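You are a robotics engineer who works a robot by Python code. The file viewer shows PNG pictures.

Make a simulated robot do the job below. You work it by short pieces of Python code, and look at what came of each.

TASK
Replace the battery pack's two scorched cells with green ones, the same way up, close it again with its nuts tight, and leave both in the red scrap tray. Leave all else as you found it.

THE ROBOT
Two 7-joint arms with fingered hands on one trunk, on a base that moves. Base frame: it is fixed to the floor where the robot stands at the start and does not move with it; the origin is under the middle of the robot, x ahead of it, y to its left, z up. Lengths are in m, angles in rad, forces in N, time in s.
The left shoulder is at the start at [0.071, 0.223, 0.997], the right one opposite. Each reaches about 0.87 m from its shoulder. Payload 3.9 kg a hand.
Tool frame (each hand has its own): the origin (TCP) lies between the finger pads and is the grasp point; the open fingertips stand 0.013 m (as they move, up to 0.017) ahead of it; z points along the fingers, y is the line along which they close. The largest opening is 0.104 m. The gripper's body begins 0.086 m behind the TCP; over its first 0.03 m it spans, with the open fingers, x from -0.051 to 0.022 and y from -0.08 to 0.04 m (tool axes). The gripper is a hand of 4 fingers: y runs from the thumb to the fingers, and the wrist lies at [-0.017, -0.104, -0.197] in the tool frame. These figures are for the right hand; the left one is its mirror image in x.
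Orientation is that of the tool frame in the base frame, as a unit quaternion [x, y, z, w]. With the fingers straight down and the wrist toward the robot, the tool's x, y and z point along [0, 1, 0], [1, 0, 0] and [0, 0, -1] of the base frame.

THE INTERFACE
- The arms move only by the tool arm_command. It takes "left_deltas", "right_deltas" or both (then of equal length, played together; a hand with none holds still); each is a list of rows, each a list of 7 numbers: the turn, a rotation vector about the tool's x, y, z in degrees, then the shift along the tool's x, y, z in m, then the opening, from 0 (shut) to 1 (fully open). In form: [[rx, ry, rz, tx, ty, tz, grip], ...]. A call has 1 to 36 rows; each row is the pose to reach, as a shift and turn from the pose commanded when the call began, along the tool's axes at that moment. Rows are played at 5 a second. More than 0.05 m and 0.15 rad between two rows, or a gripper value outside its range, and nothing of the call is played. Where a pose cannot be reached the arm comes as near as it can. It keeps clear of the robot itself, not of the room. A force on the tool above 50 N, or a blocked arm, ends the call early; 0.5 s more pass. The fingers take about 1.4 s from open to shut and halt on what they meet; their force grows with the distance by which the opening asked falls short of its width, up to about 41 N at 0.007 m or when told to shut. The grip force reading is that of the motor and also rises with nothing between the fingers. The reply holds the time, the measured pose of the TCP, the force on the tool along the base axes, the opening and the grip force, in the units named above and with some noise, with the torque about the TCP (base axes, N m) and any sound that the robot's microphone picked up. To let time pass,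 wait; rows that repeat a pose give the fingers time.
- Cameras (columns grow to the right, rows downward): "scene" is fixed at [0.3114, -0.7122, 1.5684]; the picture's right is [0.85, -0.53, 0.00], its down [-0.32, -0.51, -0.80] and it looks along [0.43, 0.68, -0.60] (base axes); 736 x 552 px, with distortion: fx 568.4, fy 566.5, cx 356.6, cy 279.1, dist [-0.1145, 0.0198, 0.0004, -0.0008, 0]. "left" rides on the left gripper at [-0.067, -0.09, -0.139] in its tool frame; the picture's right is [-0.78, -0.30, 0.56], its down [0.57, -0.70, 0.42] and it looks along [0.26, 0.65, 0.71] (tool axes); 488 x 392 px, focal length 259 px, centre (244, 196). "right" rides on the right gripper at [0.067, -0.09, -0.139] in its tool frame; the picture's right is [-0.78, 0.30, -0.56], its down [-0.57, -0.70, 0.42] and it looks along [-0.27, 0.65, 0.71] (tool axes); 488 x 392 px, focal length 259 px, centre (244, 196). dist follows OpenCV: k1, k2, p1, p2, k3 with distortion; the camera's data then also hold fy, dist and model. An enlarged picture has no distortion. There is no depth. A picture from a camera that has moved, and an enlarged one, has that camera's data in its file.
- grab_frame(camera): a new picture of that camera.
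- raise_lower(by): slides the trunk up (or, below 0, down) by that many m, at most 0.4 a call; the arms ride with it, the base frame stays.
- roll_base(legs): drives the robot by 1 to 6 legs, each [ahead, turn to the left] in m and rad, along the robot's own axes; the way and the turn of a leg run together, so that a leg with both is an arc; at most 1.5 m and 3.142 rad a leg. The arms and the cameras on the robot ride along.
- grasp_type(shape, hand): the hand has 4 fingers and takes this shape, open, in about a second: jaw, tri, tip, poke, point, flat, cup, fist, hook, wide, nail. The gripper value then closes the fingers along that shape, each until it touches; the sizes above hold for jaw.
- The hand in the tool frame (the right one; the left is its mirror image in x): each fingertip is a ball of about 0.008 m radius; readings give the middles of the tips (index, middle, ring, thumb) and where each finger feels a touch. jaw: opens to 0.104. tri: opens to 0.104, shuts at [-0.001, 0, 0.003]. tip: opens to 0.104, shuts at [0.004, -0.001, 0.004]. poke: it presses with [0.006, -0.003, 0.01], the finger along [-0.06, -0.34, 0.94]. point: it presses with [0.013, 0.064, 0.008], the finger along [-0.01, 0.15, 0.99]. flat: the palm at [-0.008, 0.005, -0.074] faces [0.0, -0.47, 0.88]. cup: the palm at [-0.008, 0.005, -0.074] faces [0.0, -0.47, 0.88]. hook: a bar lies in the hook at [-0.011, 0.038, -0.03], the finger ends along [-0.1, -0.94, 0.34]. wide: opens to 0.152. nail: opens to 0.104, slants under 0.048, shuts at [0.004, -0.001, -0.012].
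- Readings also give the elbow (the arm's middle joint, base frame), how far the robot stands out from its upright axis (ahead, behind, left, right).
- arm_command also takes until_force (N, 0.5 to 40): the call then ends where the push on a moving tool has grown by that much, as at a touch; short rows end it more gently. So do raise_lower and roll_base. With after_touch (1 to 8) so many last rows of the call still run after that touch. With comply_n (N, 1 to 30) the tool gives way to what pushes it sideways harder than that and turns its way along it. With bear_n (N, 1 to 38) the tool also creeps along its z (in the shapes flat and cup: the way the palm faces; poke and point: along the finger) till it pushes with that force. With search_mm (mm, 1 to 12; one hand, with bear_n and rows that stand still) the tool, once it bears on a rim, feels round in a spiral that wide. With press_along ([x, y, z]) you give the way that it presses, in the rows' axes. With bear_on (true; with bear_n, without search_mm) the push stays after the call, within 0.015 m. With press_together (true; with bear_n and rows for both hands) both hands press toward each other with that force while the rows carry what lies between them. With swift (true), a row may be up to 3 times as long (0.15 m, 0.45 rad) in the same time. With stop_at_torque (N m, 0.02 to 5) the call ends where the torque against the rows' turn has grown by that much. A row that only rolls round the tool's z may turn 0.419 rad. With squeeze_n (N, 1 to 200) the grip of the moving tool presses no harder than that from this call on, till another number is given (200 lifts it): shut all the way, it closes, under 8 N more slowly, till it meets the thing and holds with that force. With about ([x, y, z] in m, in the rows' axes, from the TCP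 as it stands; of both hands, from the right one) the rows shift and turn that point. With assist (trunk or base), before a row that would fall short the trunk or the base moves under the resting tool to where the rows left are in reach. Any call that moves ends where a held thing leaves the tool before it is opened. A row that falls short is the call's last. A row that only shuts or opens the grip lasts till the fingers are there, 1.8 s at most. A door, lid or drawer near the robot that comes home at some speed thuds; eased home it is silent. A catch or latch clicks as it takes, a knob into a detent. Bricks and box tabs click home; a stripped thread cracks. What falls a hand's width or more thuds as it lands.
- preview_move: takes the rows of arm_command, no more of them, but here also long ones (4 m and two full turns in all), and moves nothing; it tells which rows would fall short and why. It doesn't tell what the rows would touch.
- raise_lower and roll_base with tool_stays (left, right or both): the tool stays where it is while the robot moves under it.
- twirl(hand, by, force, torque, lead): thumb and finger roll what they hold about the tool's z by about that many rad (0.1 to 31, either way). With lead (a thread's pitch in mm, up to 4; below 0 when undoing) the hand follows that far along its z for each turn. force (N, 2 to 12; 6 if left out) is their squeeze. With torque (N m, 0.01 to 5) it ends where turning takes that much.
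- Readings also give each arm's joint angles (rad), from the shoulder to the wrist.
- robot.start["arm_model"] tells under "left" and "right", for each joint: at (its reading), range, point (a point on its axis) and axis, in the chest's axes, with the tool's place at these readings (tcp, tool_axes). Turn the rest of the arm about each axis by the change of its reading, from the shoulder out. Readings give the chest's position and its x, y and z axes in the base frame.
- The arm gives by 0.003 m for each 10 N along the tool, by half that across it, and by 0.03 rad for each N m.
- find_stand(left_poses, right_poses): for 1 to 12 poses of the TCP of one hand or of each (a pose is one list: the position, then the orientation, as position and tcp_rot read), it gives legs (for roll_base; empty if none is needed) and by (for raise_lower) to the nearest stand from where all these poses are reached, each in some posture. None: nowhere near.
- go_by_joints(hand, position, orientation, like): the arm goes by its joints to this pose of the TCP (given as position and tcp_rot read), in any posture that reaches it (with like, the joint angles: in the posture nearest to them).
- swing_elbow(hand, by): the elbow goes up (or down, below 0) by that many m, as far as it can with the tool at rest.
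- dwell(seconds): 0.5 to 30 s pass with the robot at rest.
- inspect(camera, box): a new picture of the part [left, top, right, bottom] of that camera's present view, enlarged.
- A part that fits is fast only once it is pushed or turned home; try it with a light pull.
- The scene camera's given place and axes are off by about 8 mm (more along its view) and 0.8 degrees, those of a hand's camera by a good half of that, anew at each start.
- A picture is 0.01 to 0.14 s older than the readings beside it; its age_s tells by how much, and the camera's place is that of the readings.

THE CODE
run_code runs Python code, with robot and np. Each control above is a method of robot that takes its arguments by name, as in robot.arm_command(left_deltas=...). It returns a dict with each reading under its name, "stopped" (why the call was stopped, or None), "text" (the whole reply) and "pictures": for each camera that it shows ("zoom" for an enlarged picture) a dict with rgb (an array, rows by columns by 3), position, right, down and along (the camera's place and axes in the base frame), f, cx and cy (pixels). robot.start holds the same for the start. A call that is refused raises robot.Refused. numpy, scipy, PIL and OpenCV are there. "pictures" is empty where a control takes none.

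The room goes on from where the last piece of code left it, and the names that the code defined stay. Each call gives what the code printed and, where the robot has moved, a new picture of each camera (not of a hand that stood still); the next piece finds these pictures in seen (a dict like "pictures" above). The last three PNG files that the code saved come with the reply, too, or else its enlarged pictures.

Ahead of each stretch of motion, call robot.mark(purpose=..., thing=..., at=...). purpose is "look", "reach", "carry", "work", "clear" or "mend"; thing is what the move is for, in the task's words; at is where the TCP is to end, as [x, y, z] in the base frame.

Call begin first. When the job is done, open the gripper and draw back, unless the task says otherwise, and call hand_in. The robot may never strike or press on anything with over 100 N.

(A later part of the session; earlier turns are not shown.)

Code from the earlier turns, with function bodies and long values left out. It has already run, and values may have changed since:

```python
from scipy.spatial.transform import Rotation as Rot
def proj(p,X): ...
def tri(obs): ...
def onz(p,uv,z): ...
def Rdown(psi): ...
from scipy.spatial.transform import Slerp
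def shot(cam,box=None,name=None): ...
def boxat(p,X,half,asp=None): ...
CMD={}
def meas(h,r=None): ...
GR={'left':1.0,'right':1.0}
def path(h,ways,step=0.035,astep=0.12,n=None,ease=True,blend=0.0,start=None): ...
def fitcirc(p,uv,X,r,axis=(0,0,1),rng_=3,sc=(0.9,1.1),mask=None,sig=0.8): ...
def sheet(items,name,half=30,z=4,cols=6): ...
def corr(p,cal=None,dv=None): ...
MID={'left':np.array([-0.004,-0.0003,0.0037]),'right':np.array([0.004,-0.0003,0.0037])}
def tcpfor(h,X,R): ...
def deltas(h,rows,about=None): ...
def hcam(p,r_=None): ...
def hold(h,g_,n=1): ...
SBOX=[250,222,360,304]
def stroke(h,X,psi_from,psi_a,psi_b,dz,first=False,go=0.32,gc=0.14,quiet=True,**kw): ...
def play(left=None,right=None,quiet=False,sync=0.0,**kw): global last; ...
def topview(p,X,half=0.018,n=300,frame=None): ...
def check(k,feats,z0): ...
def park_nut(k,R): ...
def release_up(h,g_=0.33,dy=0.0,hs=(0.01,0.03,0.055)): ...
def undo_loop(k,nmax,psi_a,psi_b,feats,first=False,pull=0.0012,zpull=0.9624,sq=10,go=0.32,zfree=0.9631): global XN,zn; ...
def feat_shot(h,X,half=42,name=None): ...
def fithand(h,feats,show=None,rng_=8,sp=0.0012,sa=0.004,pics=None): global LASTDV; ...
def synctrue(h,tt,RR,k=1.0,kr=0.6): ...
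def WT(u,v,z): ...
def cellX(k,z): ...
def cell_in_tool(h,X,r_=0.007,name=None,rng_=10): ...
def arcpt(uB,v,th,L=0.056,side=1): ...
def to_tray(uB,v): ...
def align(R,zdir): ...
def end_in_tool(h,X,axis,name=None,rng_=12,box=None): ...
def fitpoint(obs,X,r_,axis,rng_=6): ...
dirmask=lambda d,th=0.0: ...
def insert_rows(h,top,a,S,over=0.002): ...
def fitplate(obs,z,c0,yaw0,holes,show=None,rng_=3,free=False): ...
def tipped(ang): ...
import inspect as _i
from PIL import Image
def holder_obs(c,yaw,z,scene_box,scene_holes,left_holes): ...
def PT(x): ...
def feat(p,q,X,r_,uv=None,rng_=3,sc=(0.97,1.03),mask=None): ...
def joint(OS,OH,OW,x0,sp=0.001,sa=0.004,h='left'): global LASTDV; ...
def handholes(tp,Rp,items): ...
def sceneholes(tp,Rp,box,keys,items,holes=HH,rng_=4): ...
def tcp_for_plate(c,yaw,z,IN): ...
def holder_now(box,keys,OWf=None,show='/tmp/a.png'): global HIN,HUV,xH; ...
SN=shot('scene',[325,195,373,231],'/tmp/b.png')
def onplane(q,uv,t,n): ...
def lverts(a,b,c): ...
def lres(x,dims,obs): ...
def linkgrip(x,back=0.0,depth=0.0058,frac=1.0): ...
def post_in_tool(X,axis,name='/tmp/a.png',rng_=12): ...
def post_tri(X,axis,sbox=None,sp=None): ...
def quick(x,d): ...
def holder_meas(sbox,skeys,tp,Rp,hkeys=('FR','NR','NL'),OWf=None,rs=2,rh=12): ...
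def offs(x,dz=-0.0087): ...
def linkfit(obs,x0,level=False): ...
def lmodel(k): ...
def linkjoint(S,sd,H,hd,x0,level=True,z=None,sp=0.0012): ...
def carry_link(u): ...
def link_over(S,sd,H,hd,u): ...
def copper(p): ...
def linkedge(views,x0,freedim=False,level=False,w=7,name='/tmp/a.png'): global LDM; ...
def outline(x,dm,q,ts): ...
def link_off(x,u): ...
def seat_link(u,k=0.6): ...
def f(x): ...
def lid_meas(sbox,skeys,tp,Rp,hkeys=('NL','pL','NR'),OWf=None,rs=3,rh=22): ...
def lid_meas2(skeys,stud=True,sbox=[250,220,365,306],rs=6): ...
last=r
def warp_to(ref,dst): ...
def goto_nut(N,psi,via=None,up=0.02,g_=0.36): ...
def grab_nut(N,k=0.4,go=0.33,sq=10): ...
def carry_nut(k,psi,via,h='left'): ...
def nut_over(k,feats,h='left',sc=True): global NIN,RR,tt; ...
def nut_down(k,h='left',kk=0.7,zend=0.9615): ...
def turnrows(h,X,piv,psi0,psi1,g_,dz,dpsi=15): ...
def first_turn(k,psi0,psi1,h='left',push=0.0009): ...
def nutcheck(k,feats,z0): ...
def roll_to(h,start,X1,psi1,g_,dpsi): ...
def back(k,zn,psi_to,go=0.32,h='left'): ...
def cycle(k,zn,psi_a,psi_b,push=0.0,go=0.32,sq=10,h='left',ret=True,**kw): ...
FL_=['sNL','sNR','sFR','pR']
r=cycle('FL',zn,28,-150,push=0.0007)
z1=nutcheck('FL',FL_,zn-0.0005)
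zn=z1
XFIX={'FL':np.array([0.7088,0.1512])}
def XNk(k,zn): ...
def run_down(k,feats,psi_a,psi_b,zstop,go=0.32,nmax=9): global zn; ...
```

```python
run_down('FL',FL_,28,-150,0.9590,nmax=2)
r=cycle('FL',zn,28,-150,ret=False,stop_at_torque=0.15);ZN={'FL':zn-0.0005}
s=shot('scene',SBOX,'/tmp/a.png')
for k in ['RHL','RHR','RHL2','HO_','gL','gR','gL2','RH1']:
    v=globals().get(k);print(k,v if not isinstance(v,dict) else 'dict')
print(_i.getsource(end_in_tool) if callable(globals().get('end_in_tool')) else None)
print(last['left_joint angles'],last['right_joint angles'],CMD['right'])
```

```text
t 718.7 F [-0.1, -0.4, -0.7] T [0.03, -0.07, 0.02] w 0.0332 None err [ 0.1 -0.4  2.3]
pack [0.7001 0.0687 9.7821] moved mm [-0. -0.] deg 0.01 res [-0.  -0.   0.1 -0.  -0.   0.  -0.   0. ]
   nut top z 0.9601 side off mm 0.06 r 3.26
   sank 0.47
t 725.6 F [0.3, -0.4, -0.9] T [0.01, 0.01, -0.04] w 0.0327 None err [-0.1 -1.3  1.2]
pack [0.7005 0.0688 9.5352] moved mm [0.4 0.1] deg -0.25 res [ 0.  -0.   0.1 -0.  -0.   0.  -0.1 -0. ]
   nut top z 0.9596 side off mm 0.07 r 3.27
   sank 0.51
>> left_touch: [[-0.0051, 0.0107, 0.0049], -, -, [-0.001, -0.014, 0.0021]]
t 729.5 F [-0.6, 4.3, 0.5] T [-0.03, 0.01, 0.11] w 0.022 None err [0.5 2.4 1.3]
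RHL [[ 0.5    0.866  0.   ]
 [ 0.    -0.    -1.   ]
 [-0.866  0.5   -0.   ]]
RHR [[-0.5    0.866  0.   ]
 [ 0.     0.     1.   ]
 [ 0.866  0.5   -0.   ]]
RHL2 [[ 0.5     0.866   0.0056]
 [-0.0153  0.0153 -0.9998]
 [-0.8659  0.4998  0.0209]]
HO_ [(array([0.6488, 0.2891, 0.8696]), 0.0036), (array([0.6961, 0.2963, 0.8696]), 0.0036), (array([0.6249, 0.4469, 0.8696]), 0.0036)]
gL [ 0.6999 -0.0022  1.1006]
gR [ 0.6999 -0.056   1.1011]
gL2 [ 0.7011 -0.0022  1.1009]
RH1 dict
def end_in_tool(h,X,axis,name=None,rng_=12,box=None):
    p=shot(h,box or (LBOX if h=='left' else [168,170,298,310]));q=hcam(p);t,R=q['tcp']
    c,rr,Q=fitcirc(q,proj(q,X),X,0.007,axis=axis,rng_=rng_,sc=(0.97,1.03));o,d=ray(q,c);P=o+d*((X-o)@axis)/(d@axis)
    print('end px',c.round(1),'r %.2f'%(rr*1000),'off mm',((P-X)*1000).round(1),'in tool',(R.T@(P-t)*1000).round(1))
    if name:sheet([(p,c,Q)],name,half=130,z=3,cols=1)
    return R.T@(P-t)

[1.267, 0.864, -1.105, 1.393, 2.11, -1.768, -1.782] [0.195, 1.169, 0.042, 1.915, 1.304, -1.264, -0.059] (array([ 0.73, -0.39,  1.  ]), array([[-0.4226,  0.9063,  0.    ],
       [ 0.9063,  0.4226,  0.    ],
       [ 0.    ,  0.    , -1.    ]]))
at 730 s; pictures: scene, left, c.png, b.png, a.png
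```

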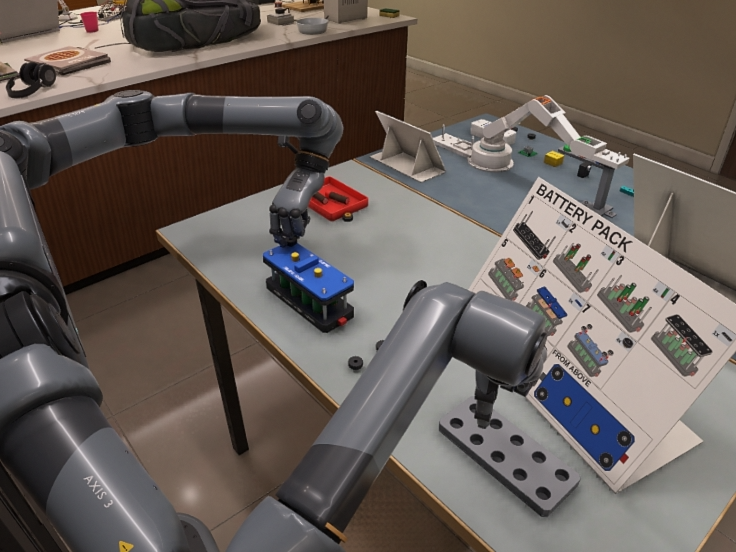

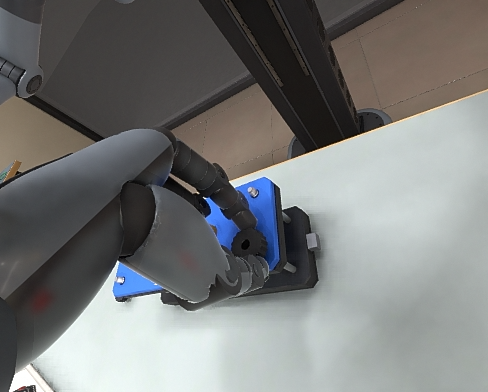

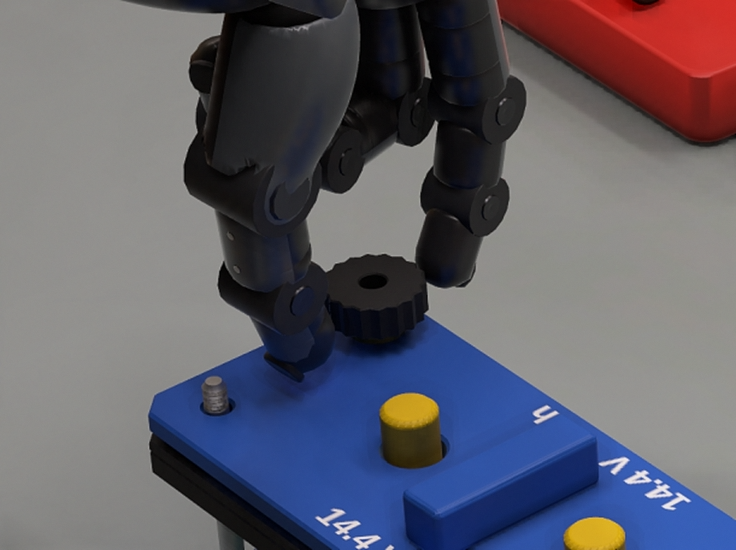

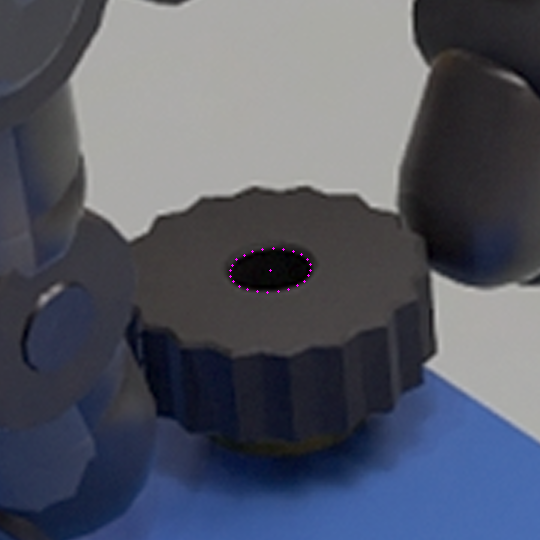

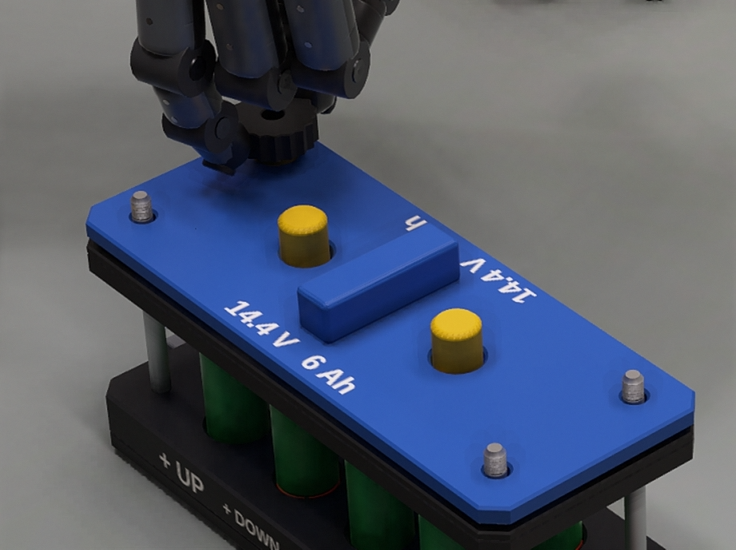

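```python
def RHo(h,a):
    z=np.array([0,-1.,0]) if h=='left' else np.array([0,1.,0]);y=np.array([np.cos(np.radians(a)),0,np.sin(np.radians(a))]);return np.stack([np.cross(y,z),y,z],1)
CH_=np.array([0.70,-0.03,1.12])
for a,b in [(0,90),(10,100),(-10,80),(0,70),(20,110)]:
    RL_,RR_=RHo('left',a),RHo('right',b)
    dl=RL_@np.array([-0.0073-0.0005,0.0347,0]);dr=RR_@np.array([0.0078,0.0347,0])
    ang=np.degrees(np.arccos(dl@dr/np.linalg.norm(dl)/np.linalg.norm(dr)))
    pl=CH_-RL_@np.array([-0.003,-0.001,0.003]);pr=CH_-RR_@np.array([0.003,-0.001,0.003])
    p0,R0=CMD['left'];q0,Q0=CMD['right']
    L=[(p0+[0,0,0.05],Rdown(-75),0.2),(np.array([0.8,0.25,1.0]),Rdown(0),0.2),(np.array([0.72,0.1,1.12]),RL_,0.2),(pl,RL_,0.2),(pl,RL_,0.2),(pl,RL_,0.2),(pl,RL_,0.2)]
    Rr=[(q0,Q0,0.4),(q0,Q0,0.4),(pr+[0,-0.15,0],RR_,0.4),(pr+[0,-0.06,0],RR_,0.4),(pr+[0,-0.03,0],RR_,0.4),(pr+[0,-0.015,0],RR_,0.4),(pr,RR_,0.4)]
    print(a,b,'pinch angle %.0f'%ang,robot.preview_move(left_deltas=deltas('left',L),right_deltas=deltas('right',Rr))['text'],'\n')
qS=corr(SN);print([onz(qS,uv,z) for uv,z in [((352,293),0.8745),((125,398),0.861),((637,188),0.861),((135,272),0.883),((640,60),0.883)]])
```

```text
0 90 pinch angle 90 every row is in reach
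left fingertips at the last pose, as now bent (base frame): [[0.717, -0.031, 1.126], [0.698, 0.03, 1.107], [0.697, 0.037, 1.088], [0.682, -0.029, 1.12]]
right fingertips at the last pose, as now bent (base frame): [[0.692, -0.03, 1.159], [0.713, -0.08, 1.119], [0.732, -0.088, 1.115], [0.702, -0.031, 1.082]] 

10 100 pinch angle 90 every row is in reach
left fingertips at the last pose, as now bent (base frame): [[0.716, -0.031, 1.129], [0.7, 0.03, 1.107], [0.703, 0.037, 1.088], [0.682, -0.029, 1.117]]
right fingertips at the last pose, as now bent (base frame): [[0.685, -0.03, 1.157], [0.713, -0.08, 1.121], [0.733, -0.088, 1.121], [0.709, -0.031, 1.083]] 

-10 80 pinch angle 90 every row is in reach
left fingertips at the last pose, as now bent (base frame): [[0.717, -0.031, 1.123], [0.695, 0.03, 1.108], [0.691, 0.037, 1.089], [0.682, -0.029, 1.123]]
right fingertips at the last pose, as now bent (base frame): [[0.698, -0.03, 1.16], [0.713, -0.08, 1.117], [0.731, -0.088, 1.109], [0.695, -0.031, 1.082]] 

0 70 pinch angle 70 every row is in reach
left fingertips at the last pose, as now bent (base frame): [[0.717, -0.031, 1.126], [0.698, 0.03, 1.107], [0.697, 0.037, 1.088], [0.682, -0.029, 1.12]]
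right fingertips at the last pose, as now bent (base frame): [[0.705, -0.03, 1.159], [0.712, -0.08, 1.114], [0.728, -0.088, 1.104], [0.689, -0.031, 1.083]] 

20 110 pinch angle 90 every row is in reach
left fingertips at the last pose, as now bent (base frame): [[0.714, -0.031, 1.132], [0.703, 0.03, 1.107], [0.708, 0.037, 1.089], [0.683, -0.029, 1.114]]
right fingertips at the last pose, as now bent (base frame): [[0.679, -0.03, 1.154], [0.713, -0.08, 1.124], [0.732, -0.088, 1.127], [0.715, -0.031, 1.085]] 

[array([0.9317, 0.2947, 0.8745]), array([0.8936, 0.3056, 0.861 ]), array([1.0047, 0.3181, 0.861 ]), array([0.8974, 0.3076, 0.883 ]), array([1.0081, 0.3227, 0.883 ])]
at 730 s; pictures: scene
```

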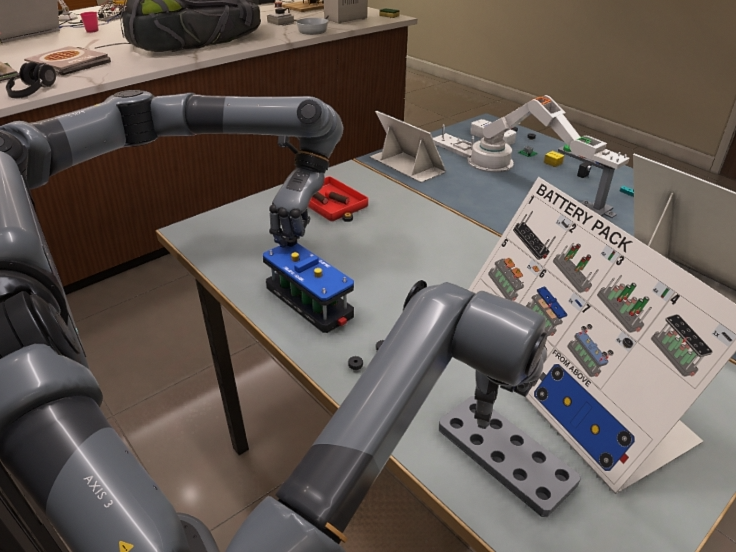

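```python
robot.mark(purpose='clear',thing='nut',at=[0.72,0.16,1.0])
p0,R0=CMD['left']
rows=[(p0,R0,0.32),(p0+[0,0,0.012],R0,0.32),(p0+[0.004,0.003,0.032],Rdown(-143),0.34),(p0+[0.012,0.01,0.045],Rdown(-136),0.36)]
r=play(left=rows,quiet=True)
r=robot.grasp_type(shape='nail',hand='left');last=r;GR['left']=1.0;print(r['left_fingertips'],r['left_gripper_width'])
N2=np.array([0.9317,0.2947,0.8745]);Rn=Rdown(18)
hov=np.r_[N2[:2],0.905]-Rn@np.array([-0.004,-0.001,0])
robot.mark(purpose='mend',thing='nut beside the tray',at=[float(v) for v in hov-[0,0,0.035]])
rows=path('left',[(np.array([0.79,0.21,1.0]),Rdown(-70),0.6),(np.array([0.885,0.275,0.97]),Rdown(0),0.36),(hov+[-0.002,0,0.025],Rn,0.34),(hov+[0,0,0.004],Rn,0.34)],astep=0.21,step=0.03,blend=0.6)+[(hov,Rn,0.34)]
print(len(rows),robot.preview_move(left_deltas=deltas('left',rows))['text'])
r=play(left=rows,swift=True);print(r['left_fingertips'])
SN2=shot('scene',[318,172,378,232],'/tmp/a.png');LN2=shot('left',[170,150,330,310],'/tmp/b.png')
```

```text
[[-0.0118, 0.0565, 0.0022], [0.0112, -0.0041, -0.0457], [0.03, -0.0074, -0.0544], [-0.0004, -0.0604, 0.0011]] 0.0928
17 every row is in reach
left fingertips at the last pose, as now bent (base frame): [[0.991, 0.304, 0.903], [0.925, 0.307, 0.952], [0.916, 0.324, 0.96], [0.875, 0.28, 0.905]]
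left err mm [ 0.2 -1.2  0.2] deg [-0.04 -0.25 -0.18]
left [0.9316 0.2976 0.9052] F [-0.7, -0.6, 0.4] T [0.02, 0.01, 0.02] w 0.0358 gf 0.1 q [1.257, 0.922, -1.471, 1.208, 1.0, -0.874, 1.155]
stopped: None t 737.1
[[-0.0091, 0.0232, -0.012], [0.0107, -0.0026, -0.0469], [0.03, -0.0074, -0.0544], [-0.0011, -0.026, -0.013]]
at 737 s; pictures: scene, left, a.png, b.png
```

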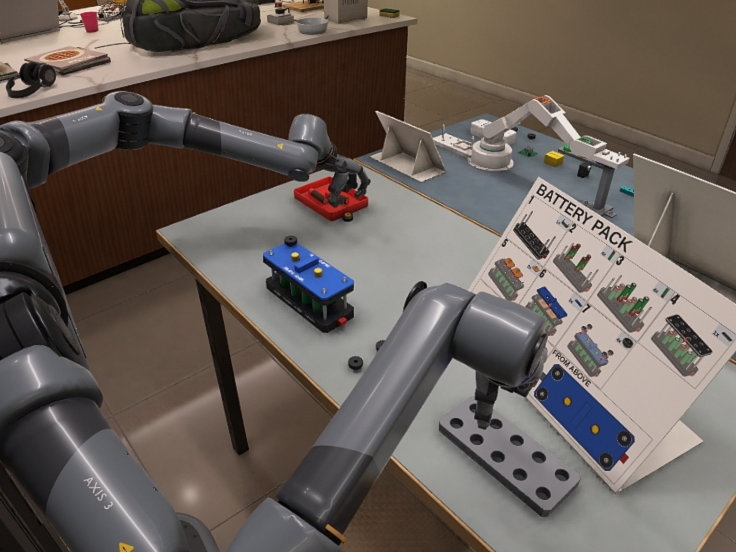

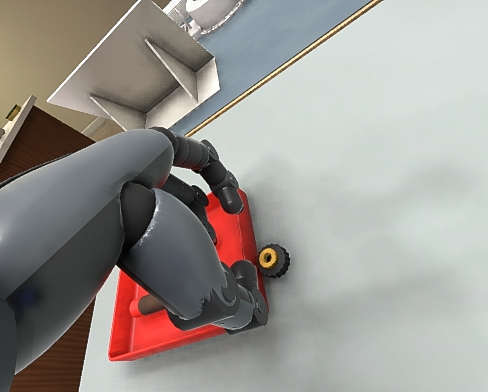

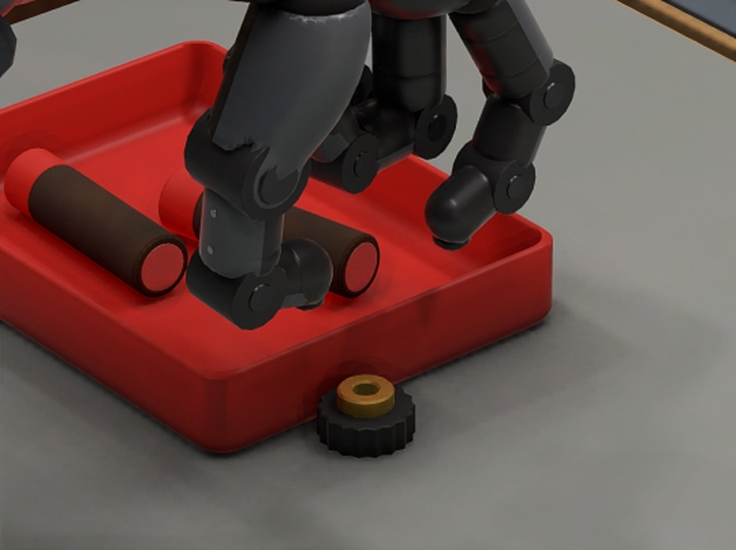

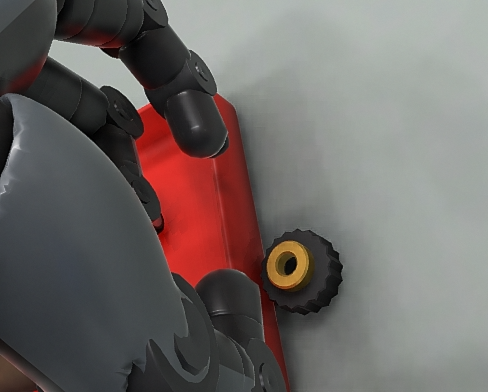

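```python
qS=corr(SN2);qH=hcam(LN2);tt,RR=qH['tcp']
for nm,a,b in [('mid DIP',(360,165),(146,203)),('mid PIP',(435,125),(121,108)),('idx DIP',(515,187),(201,72)),('idx ball',(452,216),(203,133)),('thumb IP',(261,299),(265,372)),('nut',(366,388),(286,265))]:
    X,e=tri([(qS,a),(qH,b)]);print(nm,X,np.round(e,4),'tool',(RR.T@(X-tt)*1000).round(1))
s=shot('scene',[330,183,366,210]);Image.fromarray((255*(s['rgb']/255.)**0.6).astype(np.uint8)).save('/tmp/a.png')
print(onz(qS,(218,380),0.883),onz(qS,(551,236),0.883),onz(qS,(228,455),0.861),onz(qS,(549,316),0.861))
for uv in [(222,97),(250,215),(262,262)]:
    print([ (RR.T@(onz(qH,uv,z)-tt)*1000).round(1) for z in (0.861,0.883)])
```

```text
mid DIP [0.9296 0.2966 0.939 ] [0.0018 0.0018] tool [ -0.7  -1.9 -34.1]
mid PIP [0.9635 0.3119 0.9341] [0.0006 0.0006] tool [  3.4  35.1 -29.1]
idx DIP [0.9767 0.2942 0.92  ] [0.0008 0.0008] tool [-17.5  42.1 -15. ]
idx ball [0.9587 0.2967 0.9158] [0.0008 0.0008] tool [ -9.6  25.8 -10.8]
thumb IP [0.8905 0.2783 0.9212] [0.0003 0.0003] tool [ -6.1 -44.8 -16.5]
nut [0.9306 0.2953 0.8745] [0.0011 0.0011] tool [-2.3 -1.5 30.5]
[0.8939 0.3066 0.883 ] [1.0091 0.3241 0.883 ] [0.8951 0.3048 0.861 ] [1.0062 0.3204 0.861 ]
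[array([ 1.4, 84.4, 44.2]), array([-6.7, 63.3, 22.1])]
[array([ 9.1, 28.9, 44. ]), array([ 0. , 14.5, 22. ])]
[array([11.3, 10.5, 43.9]), array([ 2. , -1.7, 21.9])]
at 737 s; pictures: a.png
```

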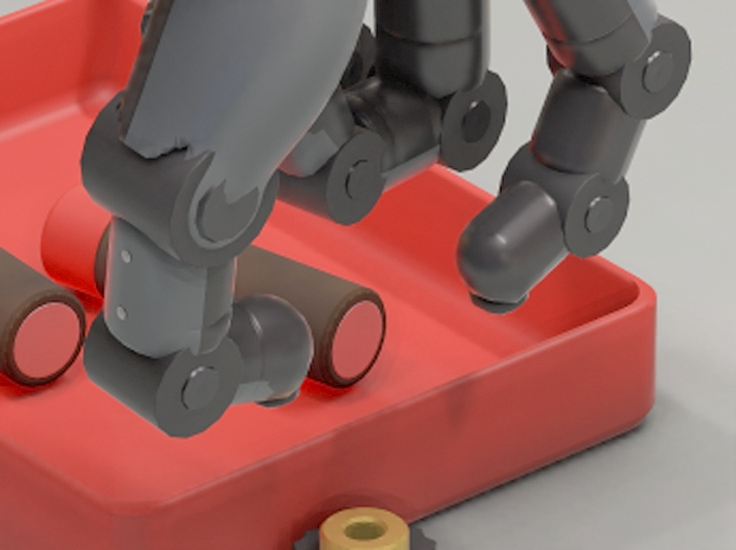

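```python
def boss_in_tool(z=0.8745,name='/tmp/a.png'):
    full=hcam(shot('left'));X=np.r_[N2[:2],z];p=shot('left',boxat(full,X,60));q=hcam(p)
    m=p['rgb'].astype(float);m=(m[...,0]>110)&(m[...,1]>80)&(m[...,0]>m[...,2]*1.5)&(m[...,1]>m[...,2]*1.25)
    c,rr,Q=fitcirc(q,proj(q,X),X,0.0068,rng_=16,sc=(0.95,1.05));P=onz(q,c,z);t,R=q['tcp']
    sheet([(p,c,Q)],name,half=150,z=2,cols=1);print('boss',P,'r %.4f'%rr,'in tool',(R.T@(P-t)*1000).round(1),'tcp-cmd',((t-CMD['left'][0])*1000).round(1));return P,t,R
P,tt,RR=boss_in_tool();N2=np.r_[P[:2],0.8745]
BIN=np.array([-0.005,-0.0012,-0.0015-0.0043])
Rn=Rdown(16);synctrue('left',tt,RR,0.5,0.0)
hov=np.r_[N2[:2],0.8745+0.011]-Rn@BIN
r=play(left=path('left',[(hov,Rn,0.17)],n=5));print(r['left_fingertips'])
P,tt,RR=boss_in_tool()
s=shot('scene',[325,192,373,228]);Image.fromarray((255*(s['rgb']/255.)**0.7).astype(np.uint8)).save('/tmp/b.png')
```

```text
boss [0.9301 0.2952 0.8745] r 0.0072 in tool [-2.2 -2.  30.4] tcp-cmd [-0.1 -0.9 -0.1]
left err mm [ 1.  -1.1  0.2] deg [ 0.09 -0.07  0.1 ]
left [0.9309 0.2993 0.8799] F [0.4, 0.5, 0.6] T [0.0, -0.02, 0.0] w 0.0204 gf 5.9 q [1.22, 0.895, -1.475, 1.168, 0.986, -0.82, 1.129]
stopped: None t 738.6
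[[-0.0088, 0.0137, -0.0123], [0.0107, -0.0026, -0.0469], [0.03, -0.0074, -0.0544], [-0.0011, -0.0193, -0.0139]]
boss [0.9298 0.2955 0.8745] r 0.0074 in tool [-3.6 -2.7  5.3] tcp-cmd [ 1.5 -0.7  0.1]
at 739 s; pictures: scene, left, a.png, b.png
```

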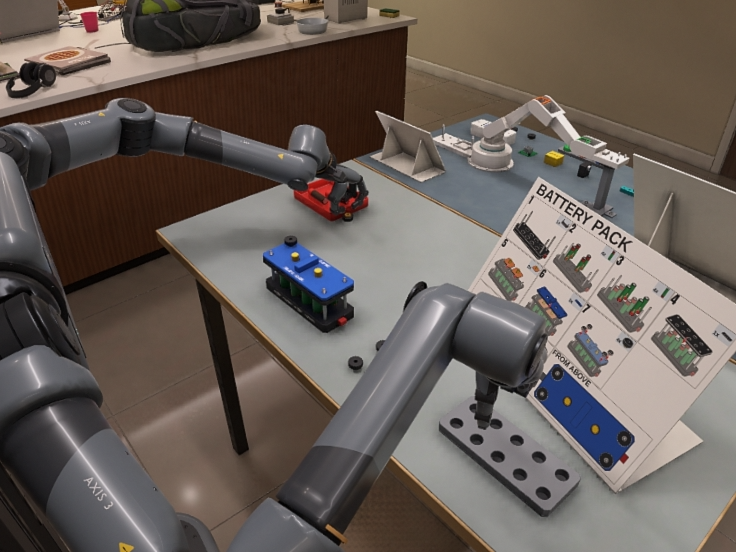

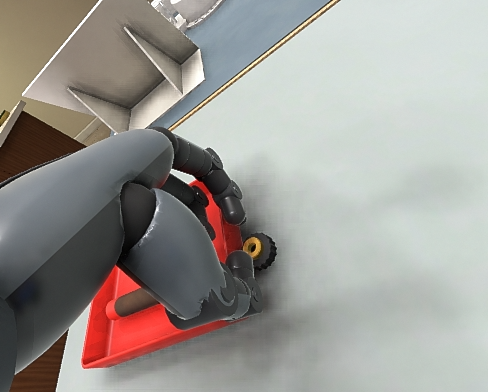

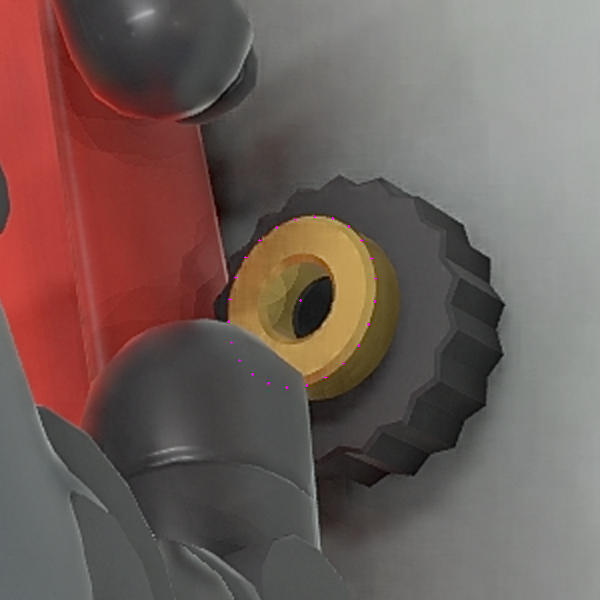

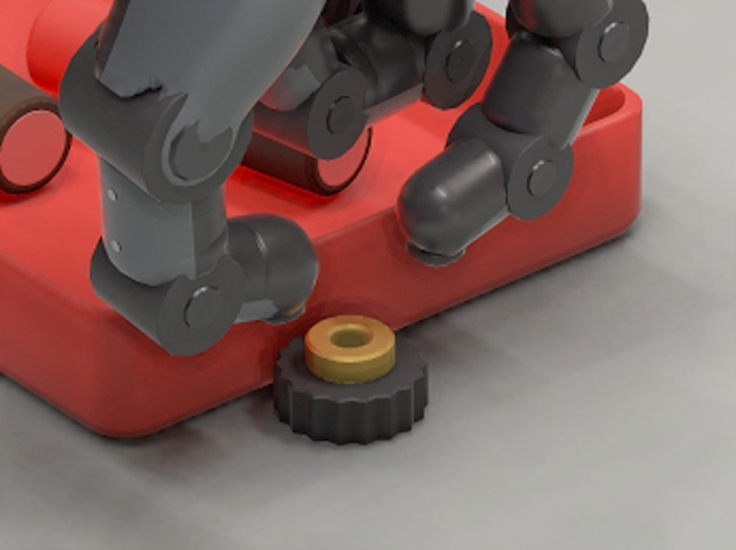

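```python
p0,R0=CMD['left'];sh_=R0@np.array([0.0007,-0.0002,0])
rows=[(p0+sh_+[0,0,-dz],R0,0.17) for dz in (0.003,0.006,0.008,0.0095,0.011,0.0125,0.014)]
r=play(left=rows,until_force=2.5);print(r.get('left_touch'),r['left_fingertips'])
P,tt,RR=boss_in_tool()
s=shot('scene',[325,192,373,228]);Image.fromarray((255*(s['rgb']/255.)**0.7).astype(np.uint8)).save('/tmp/b.png')
```

```text
left err mm [ 1.6 -1.   1.5] deg [ 0.09 -0.07  0.1 ]
left [0.9311 0.3    0.8672] F [0.4, 0.0, 0.2] T [-0.02, 0.03, -0.02] w 0.0183 gf 0.1 q [1.199, 0.883, -1.478, 1.15, 0.969, -0.799, 1.138]
stopped: None t 740.4
None [[-0.0094, 0.0159, -0.0116], [0.0109, -0.0033, -0.0454], [0.03, -0.0074, -0.0544], [-0.0003, -0.0184, -0.013]]
boss [0.9308 0.2951 0.8745] r 0.0073 in tool [-5.5 -1.6 -7. ] tcp-cmd [ 1.4 -0.2  1.8]
at 740 s; pictures: scene, left, a.png, b.png
```

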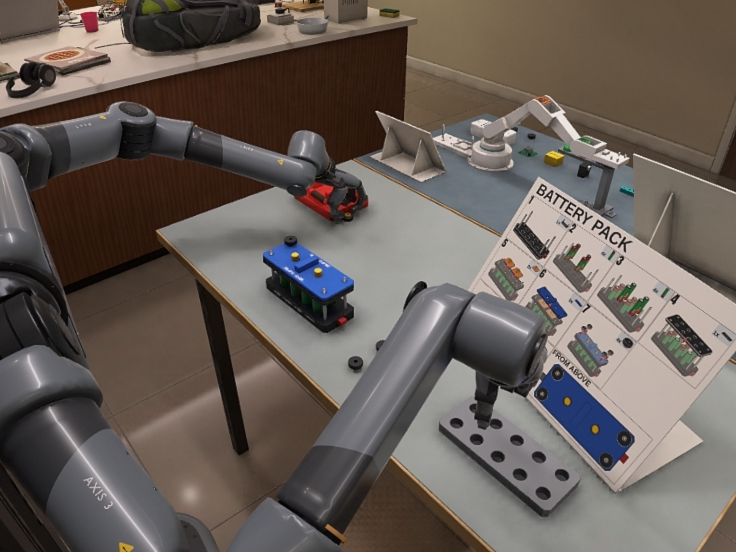

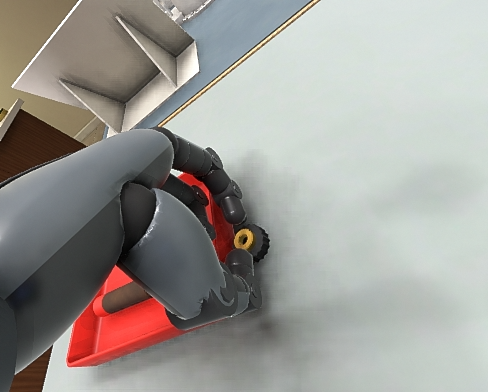

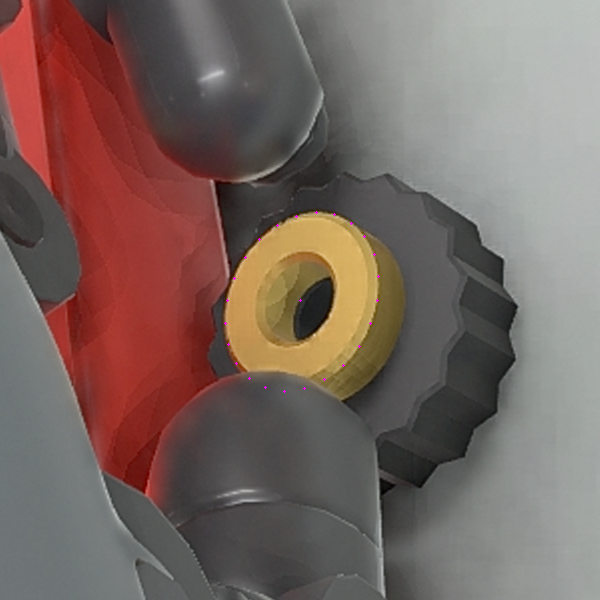

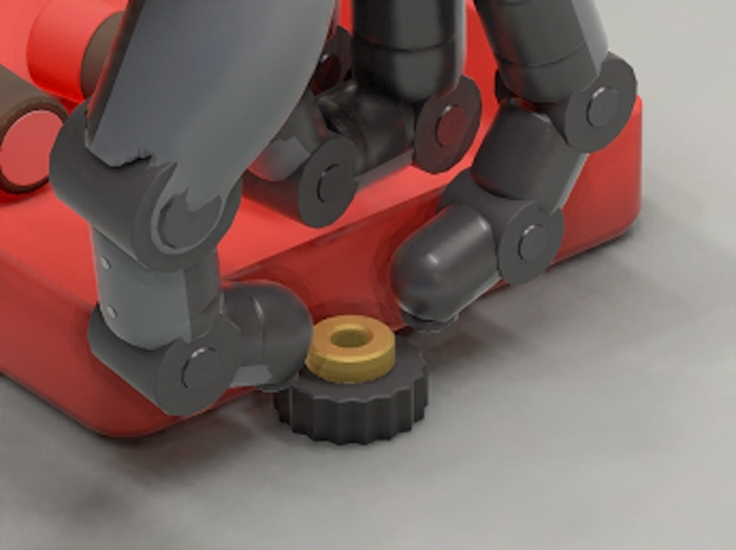

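```python
SZ=shot('scene',[338,206,360,223]);Image.fromarray((255*(SZ['rgb']/255.)**0.55).astype(np.uint8)).save('/tmp/a.png')
LZ=shot('left',[220,205,280,253]);Image.fromarray((255*(LZ['rgb']/255.)**0.6).astype(np.uint8)).resize((976,784),Image.BICUBIC).save('/tmp/b.png')
qS=corr(SZ);qH=hcam(LZ);print(qS['f'],qH['f'])
```

```text
8058.5 2107.6
at 740 s; pictures: a.png, b.png
```

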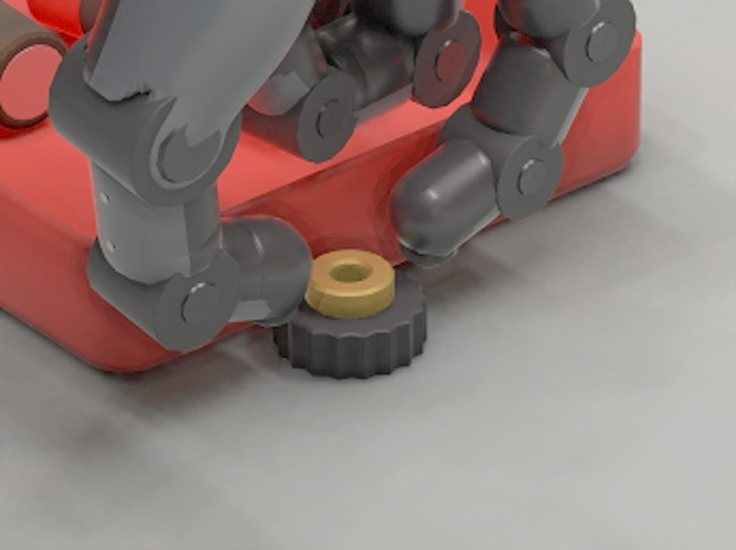

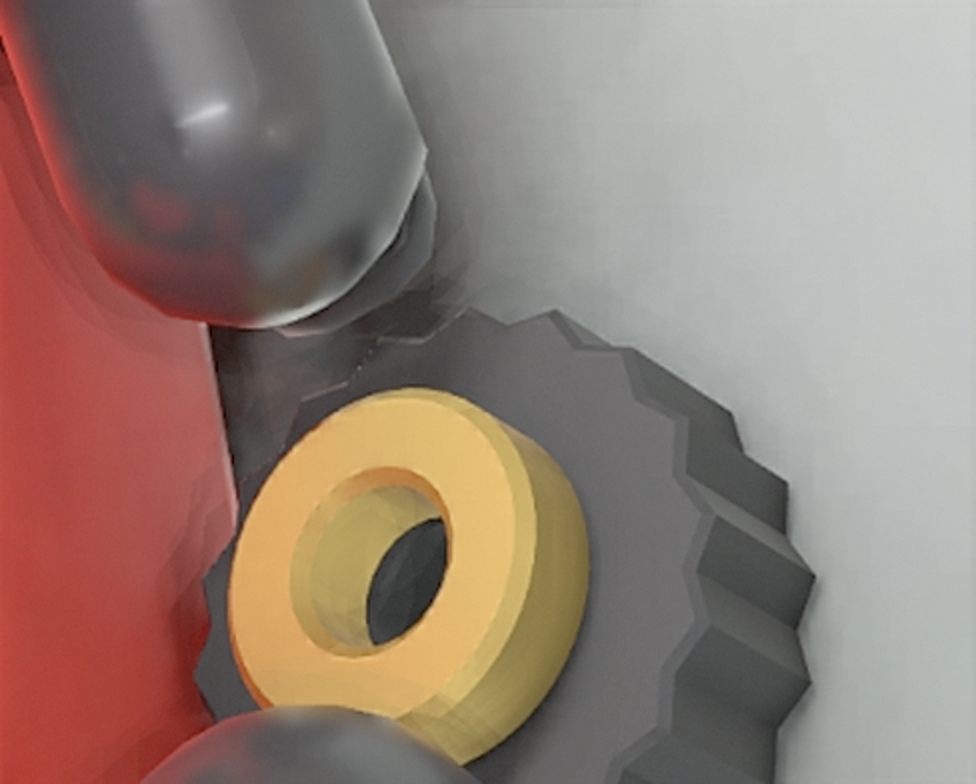

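```python
p0,R0=CMD['left'];p0=p0+R0@np.array([-0.0003,0,0])
r=play(left=[(p0+[0,0,0.002],R0,0.165),(p0+[0,0,0.002],R0,0.115)],quiet=True);print(r['left_gripper_width'],r.get('left_touch'))
r=play(left=[(p0+[0,0,-dz],R0,0.115) for dz in(-0.0005,0.0008,0.002,0.0032,0.0044)],until_force=2.5);print(r.get('left_touch'),r['left_fingertips'])
SZ=shot('scene',[338,203,360,220]);Image.fromarray((255*(SZ['rgb']/255.)**0.55).astype(np.uint8)).save('/tmp/a.png')
LZ=shot('left',[210,200,290,264]);Image.fromarray((255*(LZ['rgb']/255.)**0.6).astype(np.uint8)).resize((976,784),Image.BICUBIC).save('/tmp/b.png')
```

```text
0.0111 None
left err mm [ 1.6 -0.7  3.3] deg [ 0.09 -0.07  0.1 ]
left [0.9312 0.3    0.8646] F [0.1, 0.9, 1.6] T [0.02, 0.04, 0.0] w 0.0116 gf 0.1 q [1.196, 0.873, -1.475, 1.136, 0.967, -0.796, 1.134]
stopped: stopped in row 5 (left hand): the force on the tool changed by as much as was asked; the commanded pose now lies on the row's line, as far along as the tool got t 743.4
>> left_touch: [-, -, -, [-0.0051, -0.0088, -0.0059]]
>> stopped in row 5 (left hand): the force on the tool changed by as much as was asked; the commanded pose now lies on the row's line, as far along as the tool got
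[None, None, None, [-0.0051, -0.0088, -0.0059]] [[-0.0077, 0.0132, -0.0124], [0.0114, -0.0026, -0.0461], [0.0299, -0.0069, -0.0542], [-0.0009, -0.0152, -0.0138]]
at 743 s; pictures: scene, left, a.png, b.png
```

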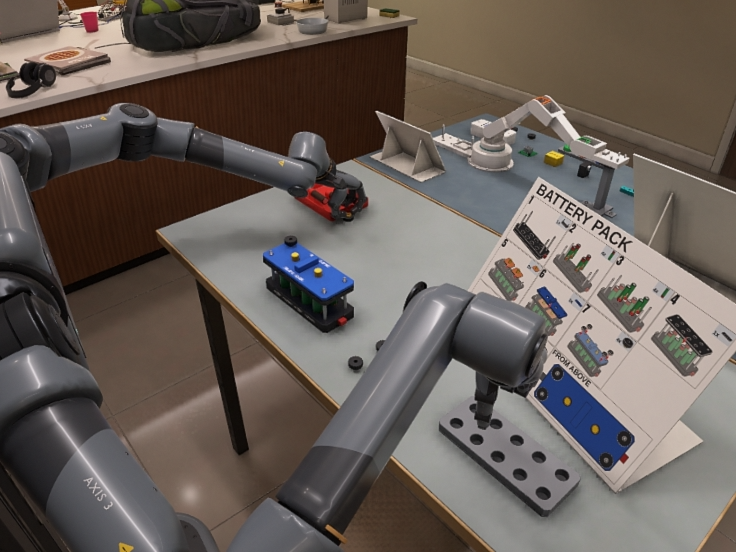

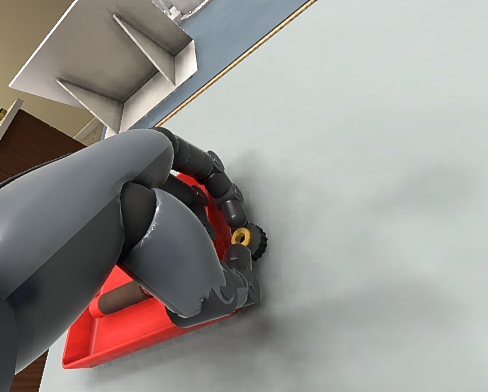

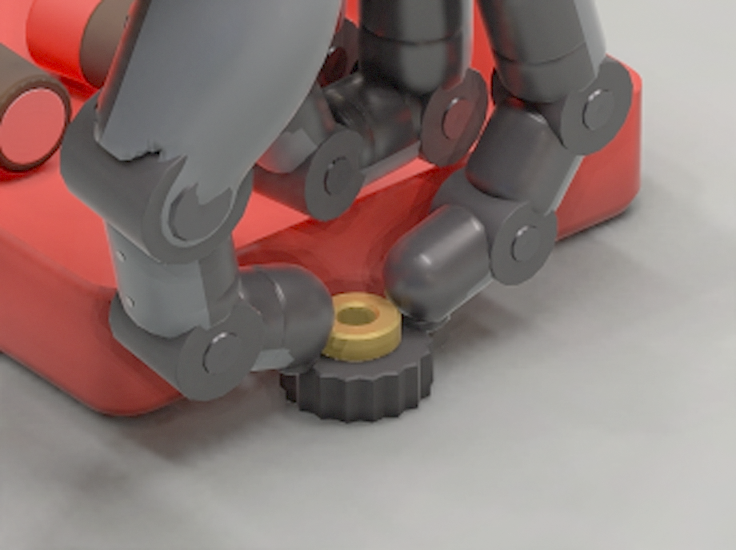

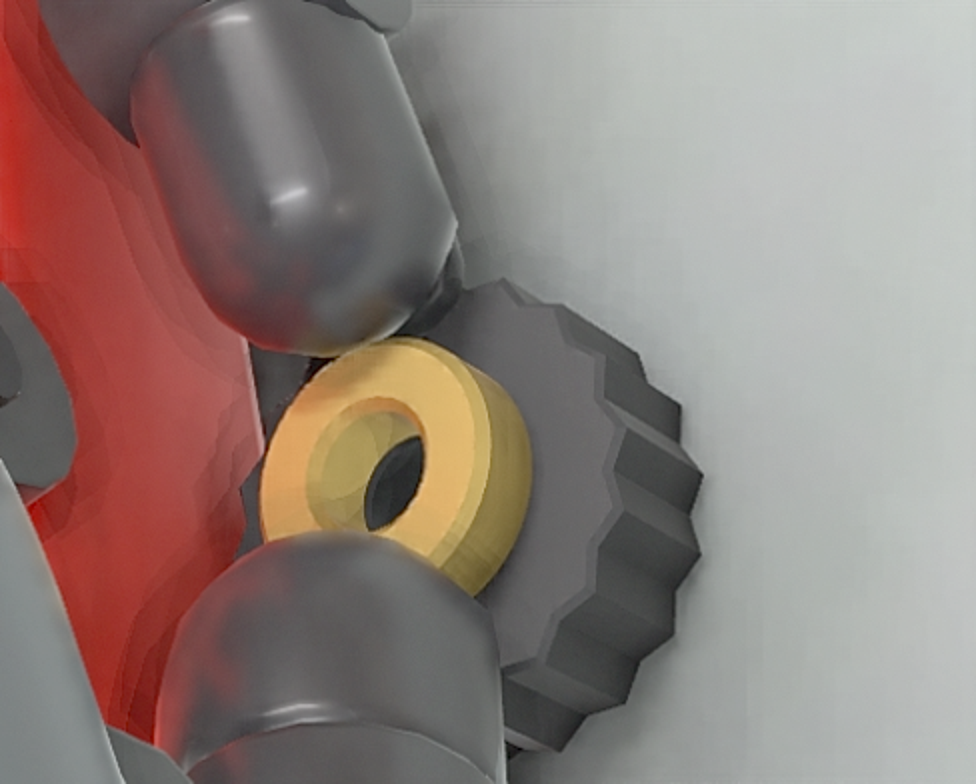

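```python
p0,R0=CMD['left']
r=play(left=hold('left',0.0),squeeze_n=6,bear_n=2.5);print(r.get('left_touch'),r['left_fingertips'])
SZ=shot('scene',[338,203,360,220]);Image.fromarray((255*(SZ['rgb']/255.)**0.55).astype(np.uint8)).save('/tmp/a.png')
LZ=shot('left',[210,200,290,264]);Image.fromarray((255*(LZ['rgb']/255.)**0.6).astype(np.uint8)).resize((976,784),Image.BICUBIC).save('/tmp/b.png')
```

```text
left err mm [ 0.4 -1.1  0.5] deg [ 0.09 -0.07  0.1 ]
left [0.93   0.2996 0.8651] F [-1.1, -0.9, 1.4] T [0.02, -0.02, -0.03] w 0.0098 gf 4.4 q [1.194, 0.876, -1.475, 1.141, 0.965, -0.796, 1.138]
stopped: None t 744.7
>> left_touch: [[-0.0067, 0.0066, -0.0074], -, -, [-0.0026, -0.009, -0.0066]]
[[-0.0067, 0.0066, -0.0074], None, None, [-0.0026, -0.009, -0.0066]] [[-0.0084, 0.0113, -0.0118], [0.0102, -0.0028, -0.0521], [0.0304, -0.0074, -0.0604], [-0.0002, -0.0135, -0.0124]]
at 745 s; pictures: scene, a.png, b.png
```

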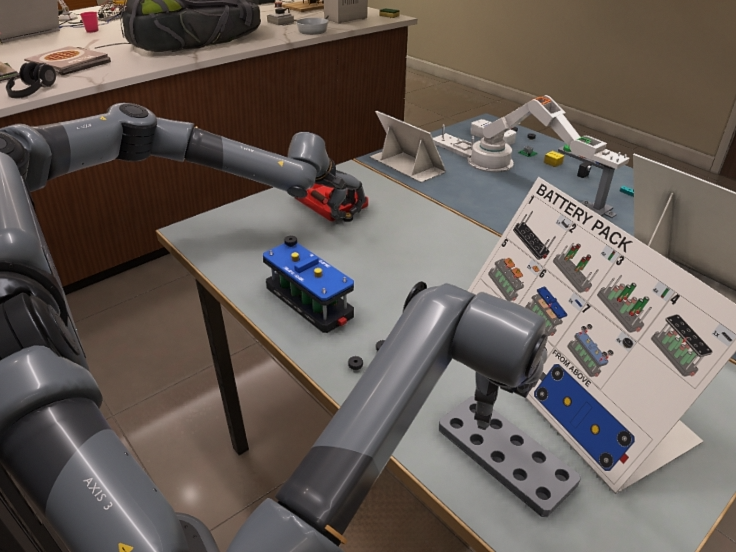

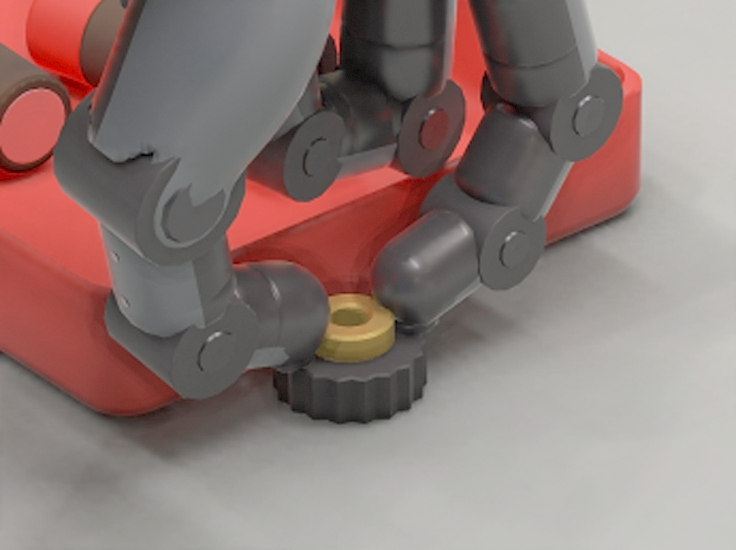

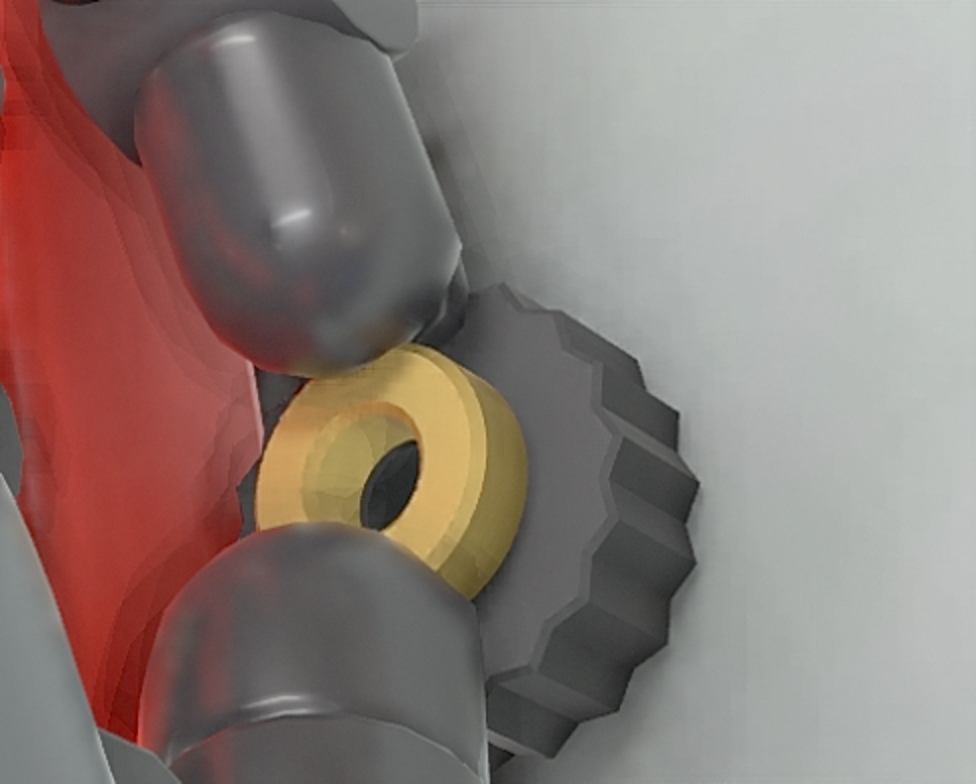

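```python
CH_=np.array([0.72,-0.02,1.09]);RL_=RHo('left',-15);RR_=RHo('right',75)
RIN=np.array([0.0035,-0.001,-0.0008])      # nut's top face in the right tool
prG=CH_-RR_@RIN;prS=prG-RR_[:,2]*0.045
robot.mark(purpose='mend',thing='nut beside the tray',at=[float(v) for v in CH_])
p0,R0=CMD['left']
Rr=path('right',[(np.array([0.73,-0.24,1.085]),Slerp([0,1],Rot.from_matrix([CMD['right'][1],RR_]))(0.55).as_matrix(),0.5),(prS,RR_,0.38)],astep=0.135,blend=0.6)
L=[(p0+[0,0,dz],R0,0.0) for dz in(0.002,0.005,0.008)]
print(len(Rr),robot.preview_move(right_deltas=deltas('right',Rr))['text'])
def bosspx():
    p=shot('left',[210,200,290,264]);q=hcam(p);t,R=q['tcp'];X=t+R@np.array([-0.005,-0.0015,-0.0095])
    c,rr,Q=fitcirc(q,proj(q,X),X,0.0036,axis=R[:,2],rng_=14,sc=(0.9,1.1));return p,c,Q,rr
p,c,Q,rr=bosspx();print(c,rr);it0=(p,c,Q)
r=play(left=L,right=Rr);print(r.get('left_touch'),r['left_fingertips'],r['right_elbow'])
p,c,Q,rr=bosspx();print(c,rr);sheet([it0,(p,c,Q)],'/tmp/a.png',half=170,z=2,cols=2)
```

```text
14 every row is in reach
right fingertips at the last pose, as now bent (base frame): [[0.722, -0.061, 1.127], [0.733, -0.111, 1.083], [0.75, -0.119, 1.075], [0.713, -0.062, 1.05]]
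[180.1729 234.8447] 0.0038625399643729846
left err mm [ 1.6 -0.4 -2.9] deg [ 0.09 -0.07  0.1 ]
right err mm [-1.4 -2.1 -0.9] deg [ 0.36 -0.37  0.28]
left [0.9316 0.2992 0.8702] F [-0.2, 1.0, 0.0] T [0.01, 0.01, 0.02] w 0.0085 gf 5.7 q [1.201, 0.885, -1.47, 1.154, 0.969, -0.81, 1.133]
right [ 0.7222 -0.0663  1.0892] F [1.1, 0.5, -0.6] T [0.01, 0.01, 0.0] w 0.0376 gf 0.0 q [0.33, 0.209, 0.133, 1.606, 2.314, -1.234, -1.028]
stopped: None t 748.0
>> left_touch: [[-0.006, 0.0064, -0.0058], -, -, [-0.0034, -0.0087, -0.006]]
[[-0.006, 0.0064, -0.0058], None, None, [-0.0034, -0.0087, -0.006]] [[-0.0078, 0.011, -0.0112], [0.0112, -0.0025, -0.0579], [0.0301, -0.0038, -0.0644], [-0.0002, -0.0135, -0.0124]] [0.3622, -0.2789, 0.9372]
[187.339 239.875] 0.003296078321626583
at 748 s; pictures: scene, right, left, a.png
```

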